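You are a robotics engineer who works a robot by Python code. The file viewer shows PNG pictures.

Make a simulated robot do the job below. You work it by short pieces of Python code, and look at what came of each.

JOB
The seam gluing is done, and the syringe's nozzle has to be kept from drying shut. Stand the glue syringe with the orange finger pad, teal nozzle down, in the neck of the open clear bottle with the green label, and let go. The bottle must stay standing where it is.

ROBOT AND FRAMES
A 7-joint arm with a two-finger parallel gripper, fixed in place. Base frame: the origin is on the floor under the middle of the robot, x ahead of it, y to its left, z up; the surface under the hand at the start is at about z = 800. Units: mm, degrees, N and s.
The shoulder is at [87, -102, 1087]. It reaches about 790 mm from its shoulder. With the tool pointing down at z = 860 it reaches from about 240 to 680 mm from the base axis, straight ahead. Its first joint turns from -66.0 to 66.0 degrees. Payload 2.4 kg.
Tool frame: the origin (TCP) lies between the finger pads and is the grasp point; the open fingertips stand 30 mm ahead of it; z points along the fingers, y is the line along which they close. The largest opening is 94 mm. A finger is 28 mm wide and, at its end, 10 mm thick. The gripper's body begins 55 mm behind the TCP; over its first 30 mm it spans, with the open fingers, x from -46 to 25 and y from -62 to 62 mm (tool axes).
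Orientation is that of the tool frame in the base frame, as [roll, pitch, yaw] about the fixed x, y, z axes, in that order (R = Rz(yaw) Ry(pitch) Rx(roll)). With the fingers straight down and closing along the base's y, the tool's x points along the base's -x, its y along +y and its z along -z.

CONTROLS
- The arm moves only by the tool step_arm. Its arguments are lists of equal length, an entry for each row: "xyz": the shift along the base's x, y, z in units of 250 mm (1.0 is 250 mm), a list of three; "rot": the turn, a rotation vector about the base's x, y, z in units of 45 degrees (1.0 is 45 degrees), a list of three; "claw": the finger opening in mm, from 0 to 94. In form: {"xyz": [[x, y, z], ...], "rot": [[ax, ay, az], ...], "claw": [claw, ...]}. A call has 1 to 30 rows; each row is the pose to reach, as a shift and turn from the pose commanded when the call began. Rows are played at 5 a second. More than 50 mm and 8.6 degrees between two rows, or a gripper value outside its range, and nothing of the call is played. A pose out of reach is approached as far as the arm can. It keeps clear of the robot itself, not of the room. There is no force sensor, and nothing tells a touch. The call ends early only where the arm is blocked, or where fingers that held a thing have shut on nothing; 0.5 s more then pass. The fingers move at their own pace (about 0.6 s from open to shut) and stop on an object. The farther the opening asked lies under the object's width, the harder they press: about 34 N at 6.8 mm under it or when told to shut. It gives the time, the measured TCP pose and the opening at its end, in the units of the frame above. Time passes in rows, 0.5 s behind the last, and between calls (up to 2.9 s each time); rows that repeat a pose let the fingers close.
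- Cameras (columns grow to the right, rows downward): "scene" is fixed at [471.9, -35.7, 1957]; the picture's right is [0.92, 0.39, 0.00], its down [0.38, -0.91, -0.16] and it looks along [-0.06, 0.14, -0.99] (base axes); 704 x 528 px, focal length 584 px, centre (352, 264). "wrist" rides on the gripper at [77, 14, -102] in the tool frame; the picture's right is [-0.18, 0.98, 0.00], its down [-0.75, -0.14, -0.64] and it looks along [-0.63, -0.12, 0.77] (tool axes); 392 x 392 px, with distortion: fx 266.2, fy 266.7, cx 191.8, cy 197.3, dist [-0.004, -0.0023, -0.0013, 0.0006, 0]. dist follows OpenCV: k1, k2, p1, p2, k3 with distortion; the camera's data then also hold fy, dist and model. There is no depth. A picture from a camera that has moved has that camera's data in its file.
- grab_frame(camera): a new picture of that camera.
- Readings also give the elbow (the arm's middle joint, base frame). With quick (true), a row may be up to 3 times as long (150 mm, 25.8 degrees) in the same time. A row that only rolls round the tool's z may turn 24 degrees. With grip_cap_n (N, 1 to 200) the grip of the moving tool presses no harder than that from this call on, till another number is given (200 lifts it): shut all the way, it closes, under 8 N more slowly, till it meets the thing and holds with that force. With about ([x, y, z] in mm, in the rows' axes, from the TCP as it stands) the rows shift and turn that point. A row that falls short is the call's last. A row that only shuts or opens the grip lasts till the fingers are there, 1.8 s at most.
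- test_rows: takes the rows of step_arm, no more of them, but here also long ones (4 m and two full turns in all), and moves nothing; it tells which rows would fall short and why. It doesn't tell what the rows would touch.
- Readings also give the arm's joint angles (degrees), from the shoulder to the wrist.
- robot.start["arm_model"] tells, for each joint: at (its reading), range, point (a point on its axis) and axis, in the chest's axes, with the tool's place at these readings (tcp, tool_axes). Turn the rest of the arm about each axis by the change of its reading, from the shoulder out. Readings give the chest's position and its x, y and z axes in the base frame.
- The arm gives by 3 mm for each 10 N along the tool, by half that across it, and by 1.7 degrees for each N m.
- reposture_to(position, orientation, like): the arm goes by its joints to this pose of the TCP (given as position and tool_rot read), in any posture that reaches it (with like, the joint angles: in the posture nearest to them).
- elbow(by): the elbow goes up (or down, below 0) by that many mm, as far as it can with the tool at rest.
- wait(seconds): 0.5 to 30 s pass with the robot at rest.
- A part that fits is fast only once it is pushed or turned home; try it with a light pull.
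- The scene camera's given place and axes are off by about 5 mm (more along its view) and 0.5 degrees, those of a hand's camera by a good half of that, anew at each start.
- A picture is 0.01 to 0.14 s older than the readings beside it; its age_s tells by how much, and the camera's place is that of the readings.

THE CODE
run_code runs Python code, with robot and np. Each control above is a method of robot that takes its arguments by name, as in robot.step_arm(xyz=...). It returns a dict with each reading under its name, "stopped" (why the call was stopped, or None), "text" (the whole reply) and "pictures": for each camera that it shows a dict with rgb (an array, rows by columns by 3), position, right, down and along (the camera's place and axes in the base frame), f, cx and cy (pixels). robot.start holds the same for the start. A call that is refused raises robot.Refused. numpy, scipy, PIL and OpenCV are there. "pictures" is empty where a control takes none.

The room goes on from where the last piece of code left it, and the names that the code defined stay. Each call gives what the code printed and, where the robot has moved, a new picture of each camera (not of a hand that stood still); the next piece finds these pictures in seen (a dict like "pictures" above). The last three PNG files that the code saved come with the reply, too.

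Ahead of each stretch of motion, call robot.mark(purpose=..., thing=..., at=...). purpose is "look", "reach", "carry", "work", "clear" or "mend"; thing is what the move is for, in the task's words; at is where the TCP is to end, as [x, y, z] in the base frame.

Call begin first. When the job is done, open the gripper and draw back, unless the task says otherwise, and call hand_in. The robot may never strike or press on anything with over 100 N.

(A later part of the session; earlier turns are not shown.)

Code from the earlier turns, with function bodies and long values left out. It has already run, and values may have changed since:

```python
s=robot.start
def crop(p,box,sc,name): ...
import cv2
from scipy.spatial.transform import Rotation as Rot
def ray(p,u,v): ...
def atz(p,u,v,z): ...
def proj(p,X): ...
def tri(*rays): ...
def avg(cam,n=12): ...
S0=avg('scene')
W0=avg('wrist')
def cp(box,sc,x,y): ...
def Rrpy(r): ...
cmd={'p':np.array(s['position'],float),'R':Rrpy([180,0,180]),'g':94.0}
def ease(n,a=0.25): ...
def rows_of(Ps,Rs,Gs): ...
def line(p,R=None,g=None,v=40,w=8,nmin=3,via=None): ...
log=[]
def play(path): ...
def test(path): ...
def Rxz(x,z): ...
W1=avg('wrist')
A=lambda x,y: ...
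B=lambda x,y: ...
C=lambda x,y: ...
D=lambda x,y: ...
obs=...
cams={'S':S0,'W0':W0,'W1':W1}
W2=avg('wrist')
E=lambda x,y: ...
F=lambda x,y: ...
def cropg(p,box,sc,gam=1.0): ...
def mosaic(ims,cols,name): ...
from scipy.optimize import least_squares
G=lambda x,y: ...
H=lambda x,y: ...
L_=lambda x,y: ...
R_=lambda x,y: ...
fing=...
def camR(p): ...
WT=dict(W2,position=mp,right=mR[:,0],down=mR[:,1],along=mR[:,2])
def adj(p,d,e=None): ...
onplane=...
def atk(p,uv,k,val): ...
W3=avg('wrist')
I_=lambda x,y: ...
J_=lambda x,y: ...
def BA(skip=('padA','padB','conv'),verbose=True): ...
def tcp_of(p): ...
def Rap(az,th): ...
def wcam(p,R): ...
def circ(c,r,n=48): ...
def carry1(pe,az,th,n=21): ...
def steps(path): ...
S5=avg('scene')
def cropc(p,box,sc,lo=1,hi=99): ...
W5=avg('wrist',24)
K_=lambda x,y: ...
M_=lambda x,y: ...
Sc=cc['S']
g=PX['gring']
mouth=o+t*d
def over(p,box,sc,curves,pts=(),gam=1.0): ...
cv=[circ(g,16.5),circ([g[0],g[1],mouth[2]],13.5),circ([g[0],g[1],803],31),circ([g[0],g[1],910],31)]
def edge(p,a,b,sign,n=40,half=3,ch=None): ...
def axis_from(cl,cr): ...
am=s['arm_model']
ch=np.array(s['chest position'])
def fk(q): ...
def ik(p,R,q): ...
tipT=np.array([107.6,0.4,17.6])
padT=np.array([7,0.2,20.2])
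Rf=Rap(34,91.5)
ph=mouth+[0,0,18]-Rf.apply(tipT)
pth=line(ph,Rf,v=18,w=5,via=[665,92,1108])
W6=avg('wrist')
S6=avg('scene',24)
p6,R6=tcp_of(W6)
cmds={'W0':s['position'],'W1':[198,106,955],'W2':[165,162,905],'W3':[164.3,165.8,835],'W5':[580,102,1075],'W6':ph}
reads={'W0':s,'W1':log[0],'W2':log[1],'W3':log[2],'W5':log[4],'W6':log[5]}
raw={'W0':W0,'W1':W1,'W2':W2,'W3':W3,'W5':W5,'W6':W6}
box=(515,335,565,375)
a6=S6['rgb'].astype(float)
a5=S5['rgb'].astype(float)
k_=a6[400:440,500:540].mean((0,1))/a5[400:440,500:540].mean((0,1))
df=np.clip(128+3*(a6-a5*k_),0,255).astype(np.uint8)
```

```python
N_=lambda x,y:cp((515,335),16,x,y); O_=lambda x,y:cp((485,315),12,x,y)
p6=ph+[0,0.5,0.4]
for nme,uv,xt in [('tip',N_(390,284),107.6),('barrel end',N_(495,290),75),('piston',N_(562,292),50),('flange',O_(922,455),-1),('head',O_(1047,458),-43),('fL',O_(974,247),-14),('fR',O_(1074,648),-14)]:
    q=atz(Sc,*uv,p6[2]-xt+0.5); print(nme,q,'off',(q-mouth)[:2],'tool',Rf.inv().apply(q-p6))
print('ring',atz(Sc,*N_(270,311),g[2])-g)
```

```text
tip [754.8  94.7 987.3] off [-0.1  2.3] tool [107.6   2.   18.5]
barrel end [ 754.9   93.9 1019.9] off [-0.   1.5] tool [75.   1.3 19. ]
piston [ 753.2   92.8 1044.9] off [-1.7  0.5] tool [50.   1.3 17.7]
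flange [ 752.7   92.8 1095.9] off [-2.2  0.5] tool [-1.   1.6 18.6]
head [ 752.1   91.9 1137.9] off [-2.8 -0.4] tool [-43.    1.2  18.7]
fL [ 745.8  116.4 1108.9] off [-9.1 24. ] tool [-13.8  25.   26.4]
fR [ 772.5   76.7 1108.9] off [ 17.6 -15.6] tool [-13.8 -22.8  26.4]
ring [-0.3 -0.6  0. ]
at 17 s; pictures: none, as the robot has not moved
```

```python
def nomcam(k):
    pf,Rk=fk(reads[k]['joint angles']); pf=pf-[0.2,0.7,0.1]
    return dict(raw[k],position=pf+Rk.apply(WT['position']),right=Rk.apply(WT['right']),down=Rk.apply(WT['down']),along=Rk.apply(WT['along'])),pf,Rk
mRm=Rot.concatenate([fk(reads[k]['joint angles'])[1].inv()*Rot.from_matrix(camR(raw[k])) for k in raw]).mean().as_matrix()
WT.update(right=mRm[:,0],down=mRm[:,1],along=mRm[:,2]); mR=mRm
TP={}
for k in raw:
    c_,pf,Rk=nomcam(k); TP[k]=(pf,Rk)
    if k in cams: cams[k]=c_
Q_=lambda x,y:cp((430,265),8,x,y)
sfing=[('W6',1,O_(974,247)),('W6',-1,O_(1074,648)),('W5',1,Q_(255,141)),('W5',-1,Q_(326,384))]
def BA(skip=('padA','padB','conv'),verbose=False):
    keys=[k for k in obs if k not in skip]; ws=[c for c in cams if c!='S']
    X0=np.array([tri(*[ray(cams[c],*uv) for c,uv in obs[k].items()])[0] for k in keys])
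    x0=np.r_[np.zeros(12+6*len(ws)),805,13,30,1,X0.ravel()]; o=12+6*len(ws)
    def unpack(x):
        cc={'S':adj(cams['S'],x[:6])}
        for i,c in enumerate(ws): cc[c]=adj(cams[c],x[6:12],x[12+6*i:18+6*i])
        return cc,x[o+4:].reshape(-1,3)
    def f(x):
        cc,X=unpack(x); z0,fw,fz,fo=x[o:o+4]
        r=[x[:6]/[5,5,10,.5,.5,.5],x[6:12]/[3,3,4,.3,.3,.3],(x[12:o].reshape(-1,6)/[.4,.4,.4,.06,.06,.06]).ravel(),[(z0-800)/8,(fw-14)/.5,(fz-29)/2.5,(fo-1)/1.5]]
        wt=adj(WT,x[6:12])
        for g,sx,sy,uv in fing: r.append((proj(wt,[sx*fw,sy*(g/2+fo),fz])[0]-uv)/0.5)
        for k,sy,uv in sfing: r.append((proj(cc['S'],TP[k][0]+TP[k][1].apply([-fw,sy*(22.5+fo),fz]))[0]-uv)/0.45)
        for k,Xk in zip(keys,X):
            for c,uv in obs[k].items(): r.append((proj(cc[c],Xk)[0]-uv)/0.4)
            if k in onplane: r.append([(Xk[2]-z0-onplane[k][0])/onplane[k][1]])
        return np.concatenate(r)
    sol=least_squares(f,x0,loss='soft_l1',f_scale=2); cc,X=unpack(sol.x)
    sd=np.sqrt(np.diag(np.linalg.inv(sol.jac.T@sol.jac)))
    print('cost',sol.cost,'scene',np.round(sol.x[:6],2).tolist(),'wrist',np.round(sol.x[6:12],2).tolist(),'z0,fw,fz,fo',sol.x[o:o+4],sd[o:o+4])
    return cc,dict(zip(keys,X)),sol.x
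cc,PX,xs=BA(); Sc=cc['S']
g=PX['gring']; o,d=ray(cc['W5'],*K_(487,652)); t=((g-o)[:2]@d[:2])/(d[:2]@d[:2]); mouth=o+t*d; print('ring',g,'mouth',mouth)
for k in ['tip','nz0','ring','p_lowR','p_lowL','p_upL','p_upR','rod']: print(k,TP['W3'][1].inv().apply(PX[k]-TP['W3'][0]))
p6,R6=TP['W6']
for nme,uv,xt in [('tip',N_(390,284),107.6),('barrel end',N_(495,290),75),('piston',N_(562,292),50),('flange',O_(922,455),-1),('head',O_(1047,458),-43)]:
    q=atz(Sc,*uv,p6[2]-xt+0.5); print(nme,q,'off',(q-mouth)[:2],'tool',R6.inv().apply(q-p6))
print('ring',atz(Sc,*N_(270,311),g[2])-g, p6-ph)
```

```text
cost 22.152162943857004 scene [5.5, -3.66, 8.59, -0.12, 0.15, -0.07] wrist [-0.81, 0.31, 3.5, 0.07, 0.35, -0.05] z0,fw,fz,fo [804.3  14.1  28.    1.2] [1.9 0.1 1.3 0.2]
ring [756.   91.5 952.6] mouth [756.1  91.3 969.9]
tip [107.6   1.4  16.2]
nz0 [80.5  1.3 14.1]
ring [49.8  1.5 17.6]
p_lowR [ 6.  21.9 33.5]
p_lowL [  6.1 -19.2  33.1]
p_upL [  6.3 -21.5  10.7]
p_upR [ 7.5 23.2  3.7]
rod [-25.    1.4  13.5]
tip [756.3  94.4 987.3] off [0.2 3.1] tool [107.7   1.1  19.7]
barrel end [ 756.5   93.7 1019.9] off [0.4 2.4] tool [75.1  0.3 20.3]
piston [ 754.9   92.7 1044.9] off [-1.2  1.4] tool [50.   0.3 19.1]
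flange [ 754.6   92.9 1095.9] off [-1.5  1.6] tool [-1.   0.6 20.2]
head [ 754.1   92.1 1137.9] off [-2.   0.8] tool [-43.    0.1  20.6]
ring [-0.3 -0.2  0. ] [-0.1  0.6  0.4]
at 17 s; pictures: none, as the robot has not moved
```

```python
Rf2=Rap(34,90.6); midT=np.array([50,0.4,19.4])
def tcp_for(zt):
    q=np.array([mouth[0]-0.1,mouth[1]-0.7,0])-Rf2.apply(midT); q[2]=zt; return q
pe=tcp_for(1008); print(pe,cmd['p'])
e=ease(9); p0=cmd['p'].copy(); rv=(Rf2*cmd['R'].inv()).as_rotvec()
Ps=[];Rs=[]
for k in e:
    kk=min(1,k/0.22); q=p0+(pe-p0)*kk; q[2]=p0[2]+(pe[2]-p0[2])*k; Ps.append(q); Rs.append(Rot.from_rotvec(rv*kk)*cmd['R'])
robot.mark(purpose="carry",thing="glue syringe into the neck of the open clear bottle",at=tcp_for(977).round(1).tolist())
r=play((Ps,Rs,[0.0]*len(Ps)))
W7=avg('wrist',20); S7=avg('scene')
cropg(W7,(0,0,392,280),3,.8).save('a.png')
cropc(W7,(105,0,255,190),6).save('b.png')
cropg(S7,(470,315,570,395),10).save('c.png')
```

```text
[ 739.7   79.1 1008. ] [ 738.2   80.6 1094. ]
time_s: 19.2
position: [740.7, 79.6, 1007.8]
tool_rot: [5.0, 89.1, 38.6]
finger_gap: 45.0
joint angles: [49.4, -57.7, 73.3, 62.3, 146.7, 51.6, -157.3]
elbow: [369.8, -60.0, 1177.4]
joints allow a turn about the tool's z of: [330.0, -20.0]
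chest position: [0.0, 0.3, 1119.6]
chest axes: [[1.0, 0.0, 0.0], [0.0, 1.0, 0.0], [0.0, 0.0, 1.0]]
at 19 s; pictures: scene, wrist, a.png, b.png, c.png
```

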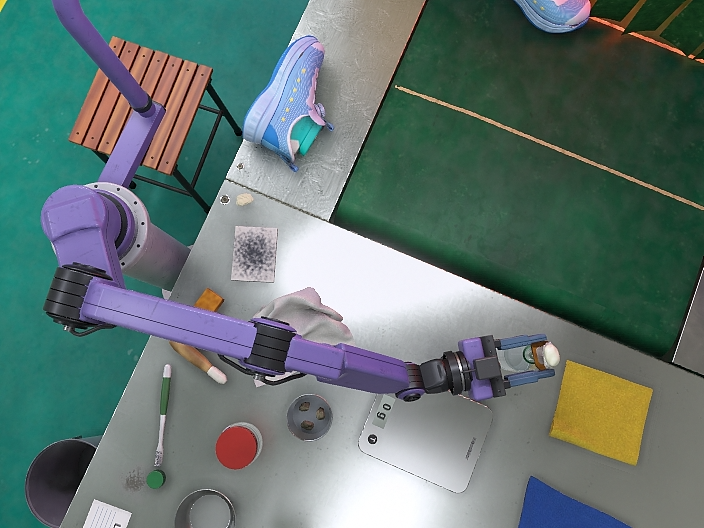

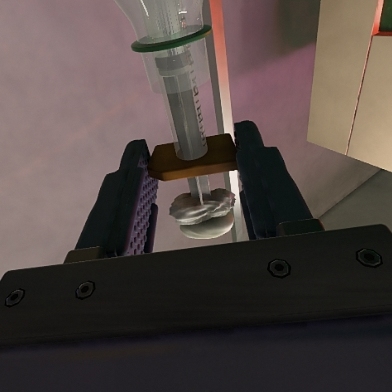

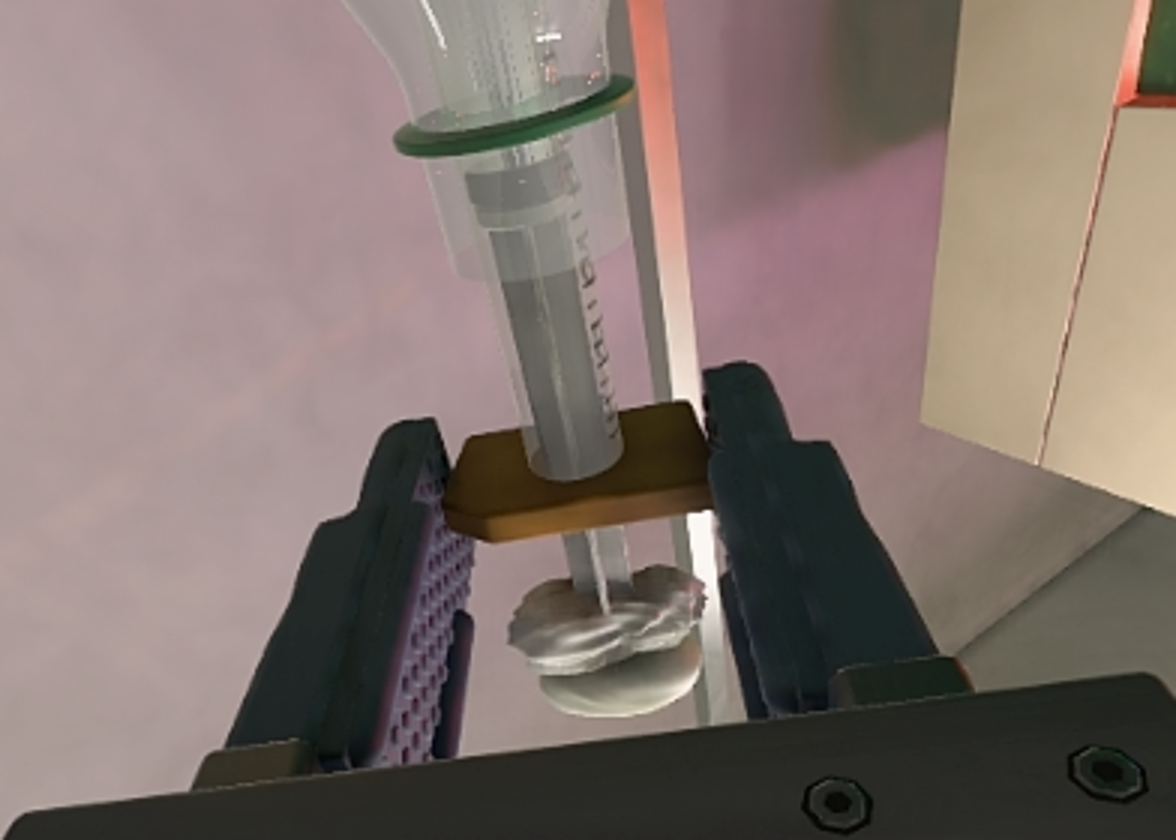

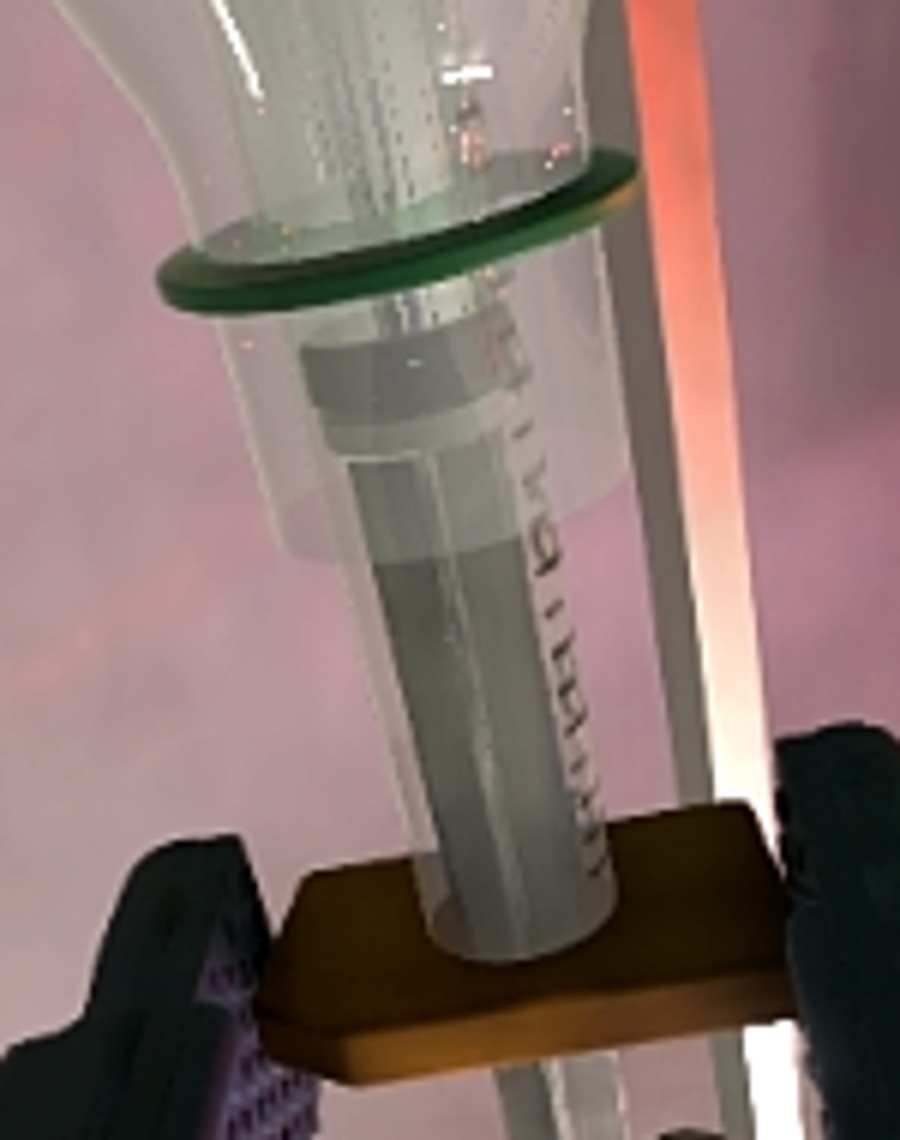

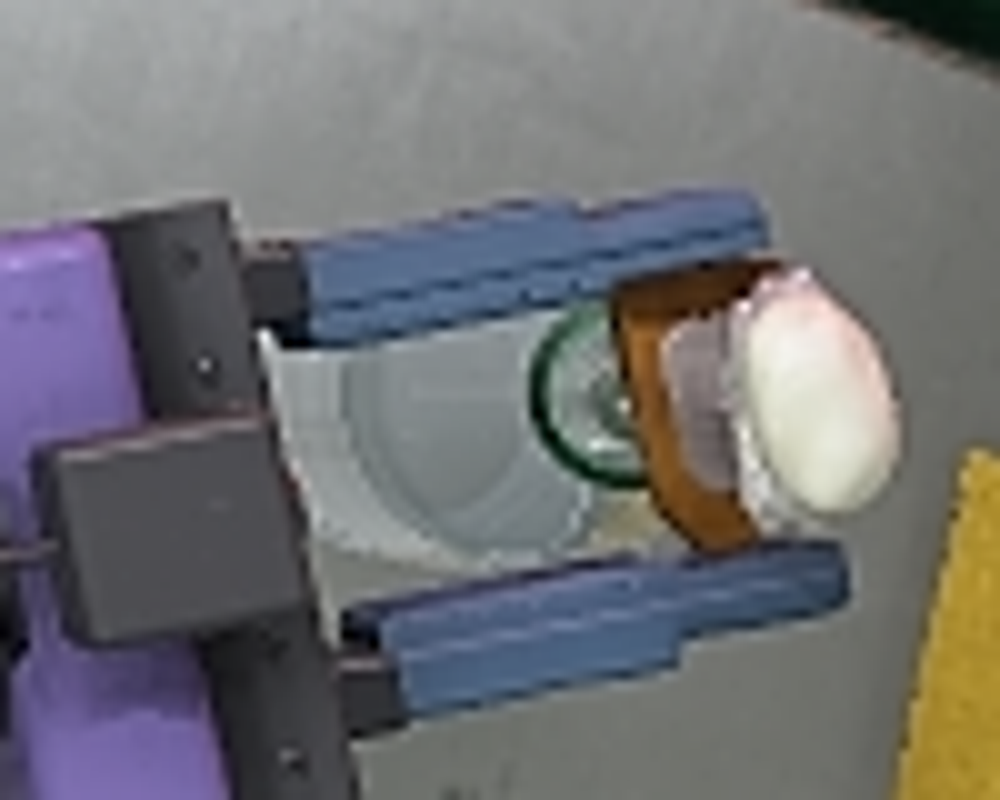

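```python
wt=adj(WT,xs[6:12]); T_=lambda x,y:cp((105,0),6,x,y)
for zt in (17.5,19.5):
    print(zt,[atk(wt,T_(*uv),2,zt) for uv in [(281,540),(633,462),(424,915),(619,877),(155,280),(643,175)]])
print('rim near',atk(wt,T_(465,553),2,18.5-13),'barrel near',atk(wt,T_(535,957),2,18.5-7.7))
print('model',cmd['R'].inv().apply(mouth-cmd['p']))
```

```text
17.5 [array([ 40.6, -10.9,  17.5]), array([41.3, 14.6, 17.5]), array([ 9. , -7.5, 17.5]), array([ 9.5,  9. , 17.5]), array([ 58. , -14.4,  17.5]), array([58. , 17.5, 17.5])]
19.5 [array([ 40. , -11.3,  19.5]), array([40.7, 14.6, 19.5]), array([ 7.8, -7.9, 19.5]), array([ 8.4,  9. , 19.5]), array([ 57.7, -14.9,  19.5]), array([57.7, 17.6, 19.5])]
rim near [41.1  2.9  5.5] barrel near [ 7.3  1.6 10.8]
model [38.3  0.9 20. ]
at 19 s; pictures: none, as the robot has not moved
```

```python
pe=cmd['p']+cmd['R'].apply([0,1.0,0])+[0,0,-32.2]
robot.mark(purpose="carry",thing="glue syringe into the neck of the open clear bottle",at=pe.round(1).tolist())
r=play(line(pe,v=9))
W8=avg('wrist',20); S8=avg('scene')
cropg(W8,(105,40,275,250),5,.6).save('a.png')
cropg(S8,(470,315,570,395),10).save('c.png')
print(cv2.phaseCorrelate(W8['rgb'][195:225,180:226,1].astype(np.float32),W7['rgb'][195:225,180:226,1].astype(np.float32)))
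```

```text
time_s: 20.5
position: [740.1, 79.5, 974.7]
tool_rot: [2.4, 89.1, 36.2]
finger_gap: 45.0
joint angles: [48.0, -56.2, 77.9, 60.1, 147.6, 53.7, -158.9]
elbow: [376.5, -58.9, 1155.4]
joints allow a turn about the tool's z of: [330.0, -20.0]
chest position: [0.0, 0.3, 1119.6]
chest axes: [[1.0, 0.0, 0.0], [0.0, 1.0, 0.0], [0.0, 0.0, 1.0]]
((-0.026052707540852538, 0.04811788389290328), 1.000350900987784)
at 21 s; pictures: scene, wrist, a.png, c.png
```

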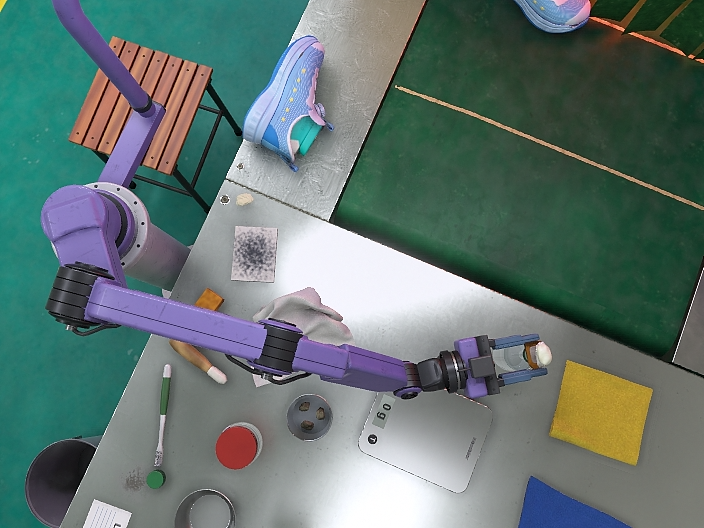

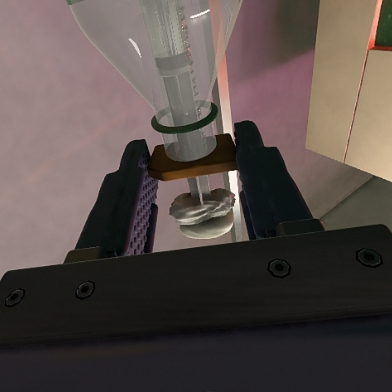

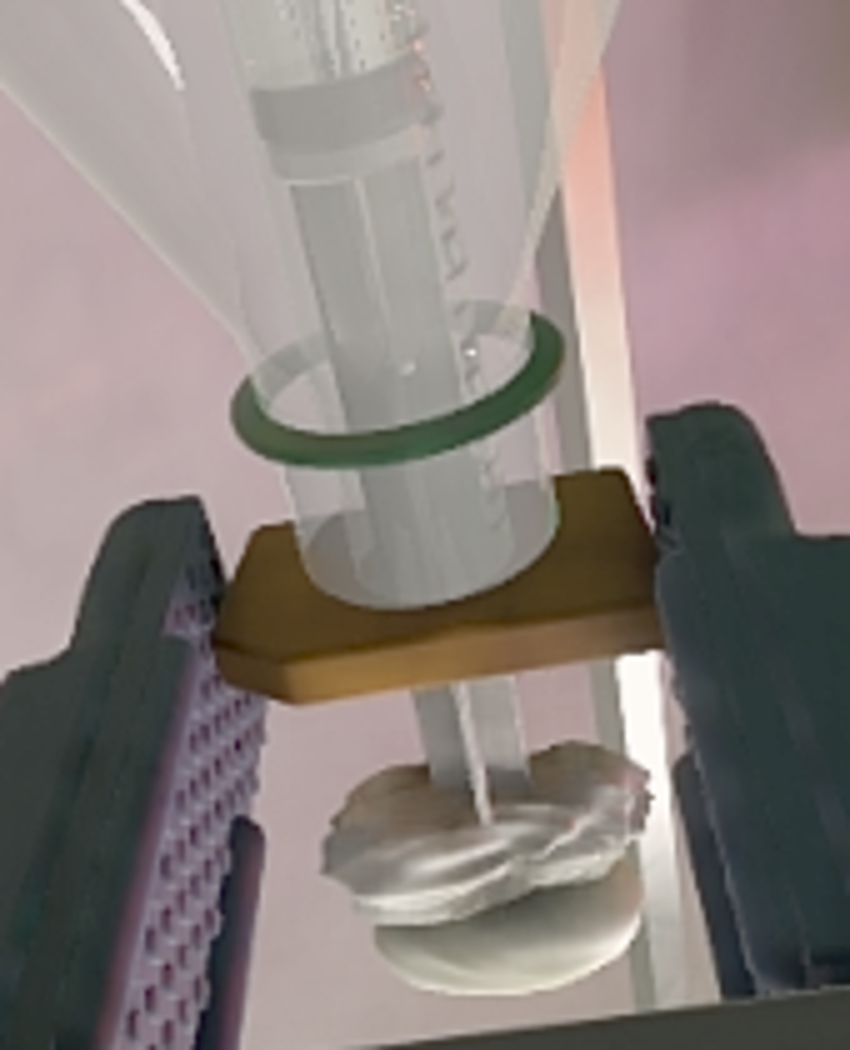

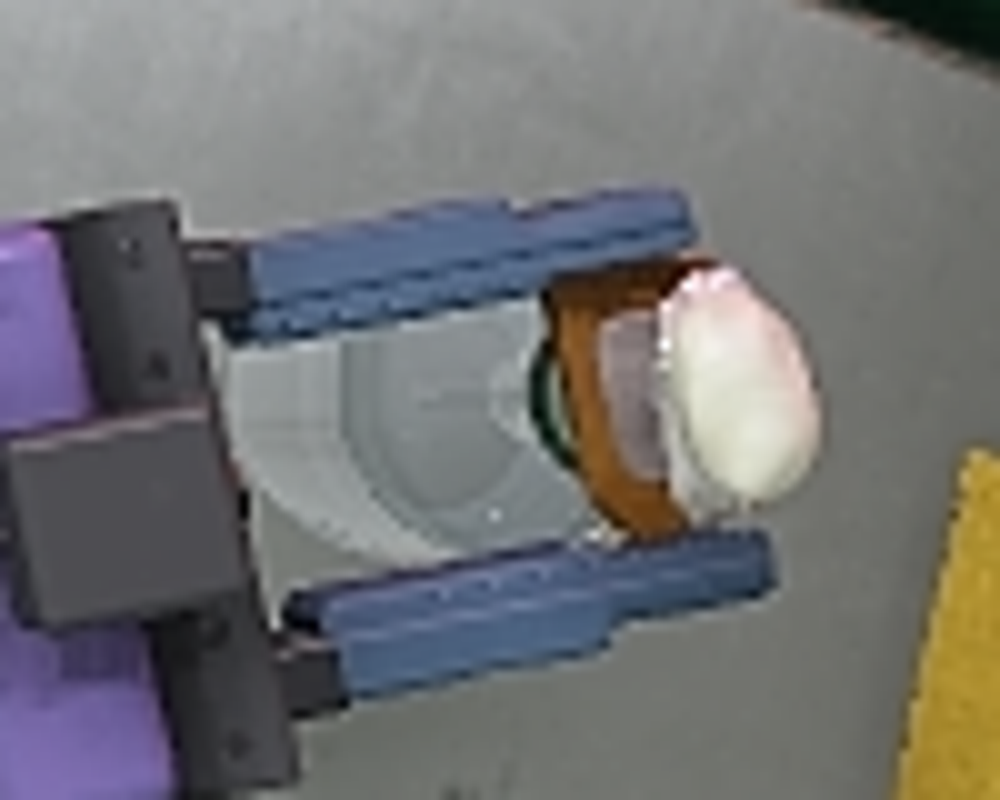

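```python
pb=cmd['p']-cmd['R'].apply([0,0,130])+[0,0,15]
robot.mark(purpose="clear",thing="glue syringe standing in the bottle",at=pb.round(1).tolist())
r=play(([cmd['p']],[cmd['R']],[84.0]))
if r['finger_gap']>75:
    r=play(line(pb,v=26))
W9=avg('wrist',12); S9=avg('scene')
cropg(W9,(80,0,280,160),5,.7).rotate(180).save('a.png')
mosaic([cropg(S0,(480,320,570,390),8),cropg(S9,(480,320,570,390),8)],2,'b.png')
crop(S9,(0,0,704,528),2,'c.png')
```

```text
time_s: 21.3
position: [740.1, 79.5, 975.1]
tool_rot: [18.9, 89.6, 52.7]
finger_gap: 84.3
joint angles: [48.0, -56.2, 77.6, 60.3, 147.3, 53.2, -158.7]
elbow: [375.7, -57.9, 1159.2]
joints allow a turn about the tool's z of: [330.0, -20.0]
chest position: [0.0, 0.3, 1119.6]
chest axes: [[1.0, 0.0, 0.0], [0.0, 1.0, 0.0], [0.0, 0.0, 1.0]]
time_s: 23.1
position: [631.9, 7.3, 989.8]
tool_rot: [20.2, 89.6, 54.0]
finger_gap: 84.3
joint angles: [52.6, -53.3, 62.0, 98.3, 145.3, 74.0, -168.8]
elbow: [349.3, -105.0, 1234.2]
joints allow a turn about the tool's z of: [340.0, 0.0]
chest position: [0.0, 0.3, 1119.6]
chest axes: [[1.0, 0.0, 0.0], [0.0, 1.0, 0.0], [0.0, 0.0, 1.0]]
at 23 s; pictures: scene, wrist, a.png, b.png, c.png
```

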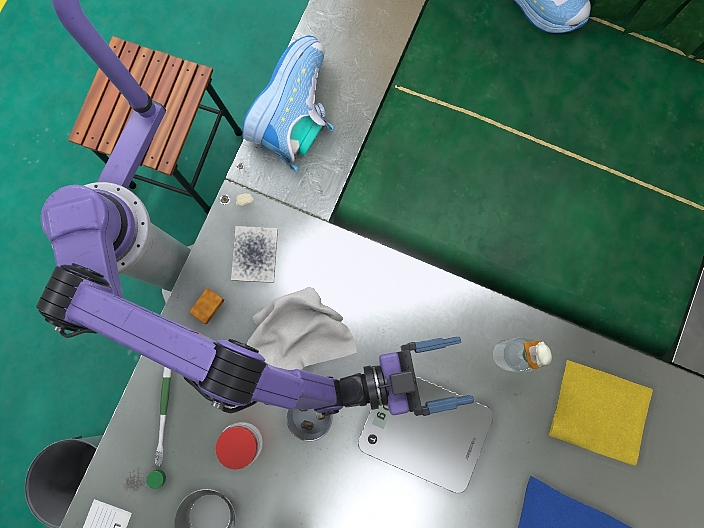

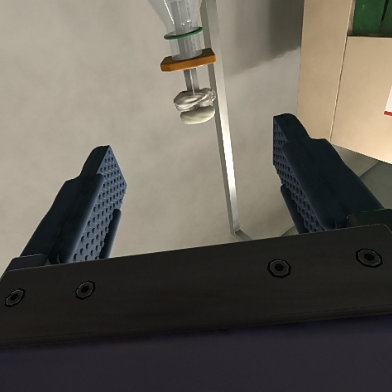

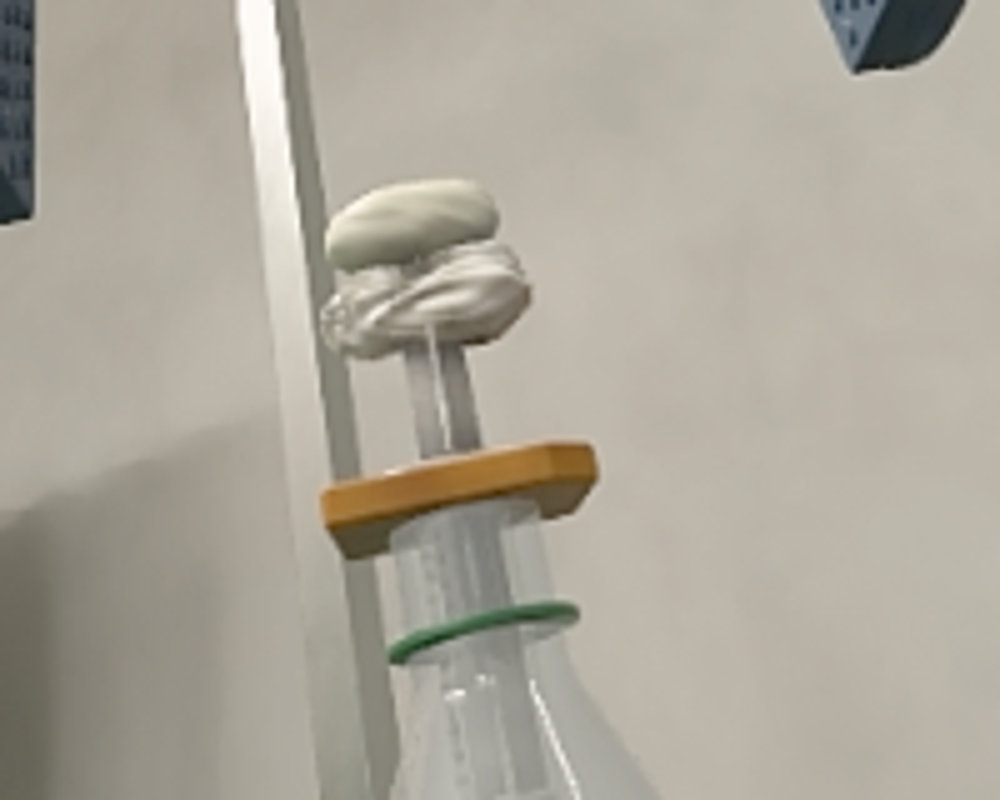

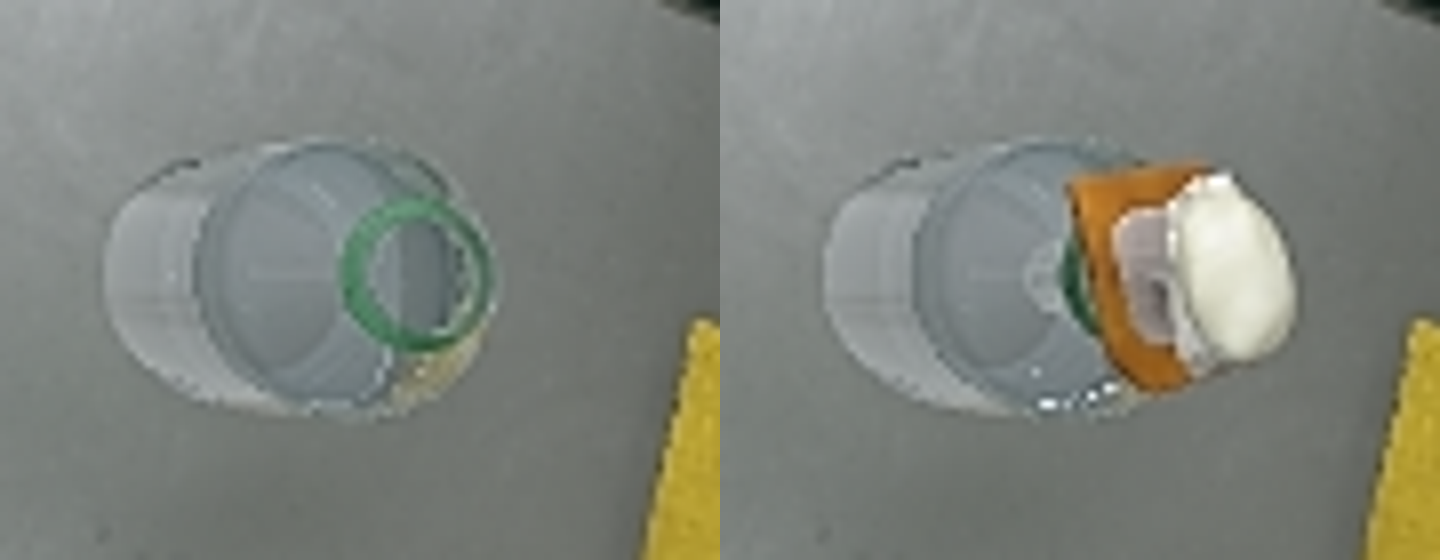

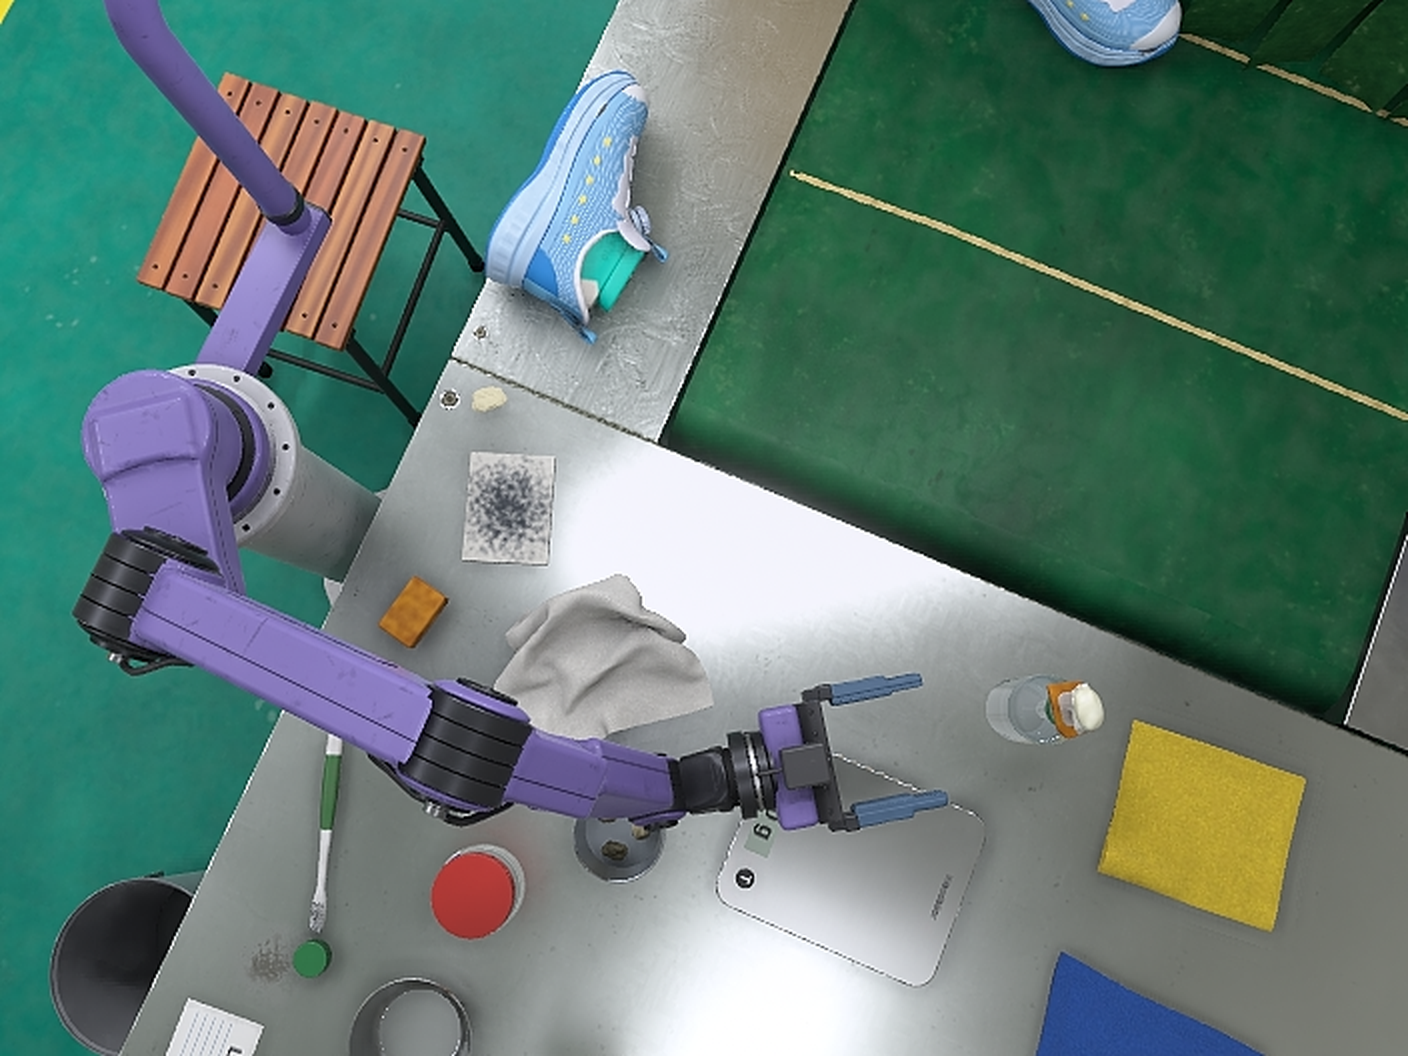

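Request:
hand_in()

```text
Handed in.
```

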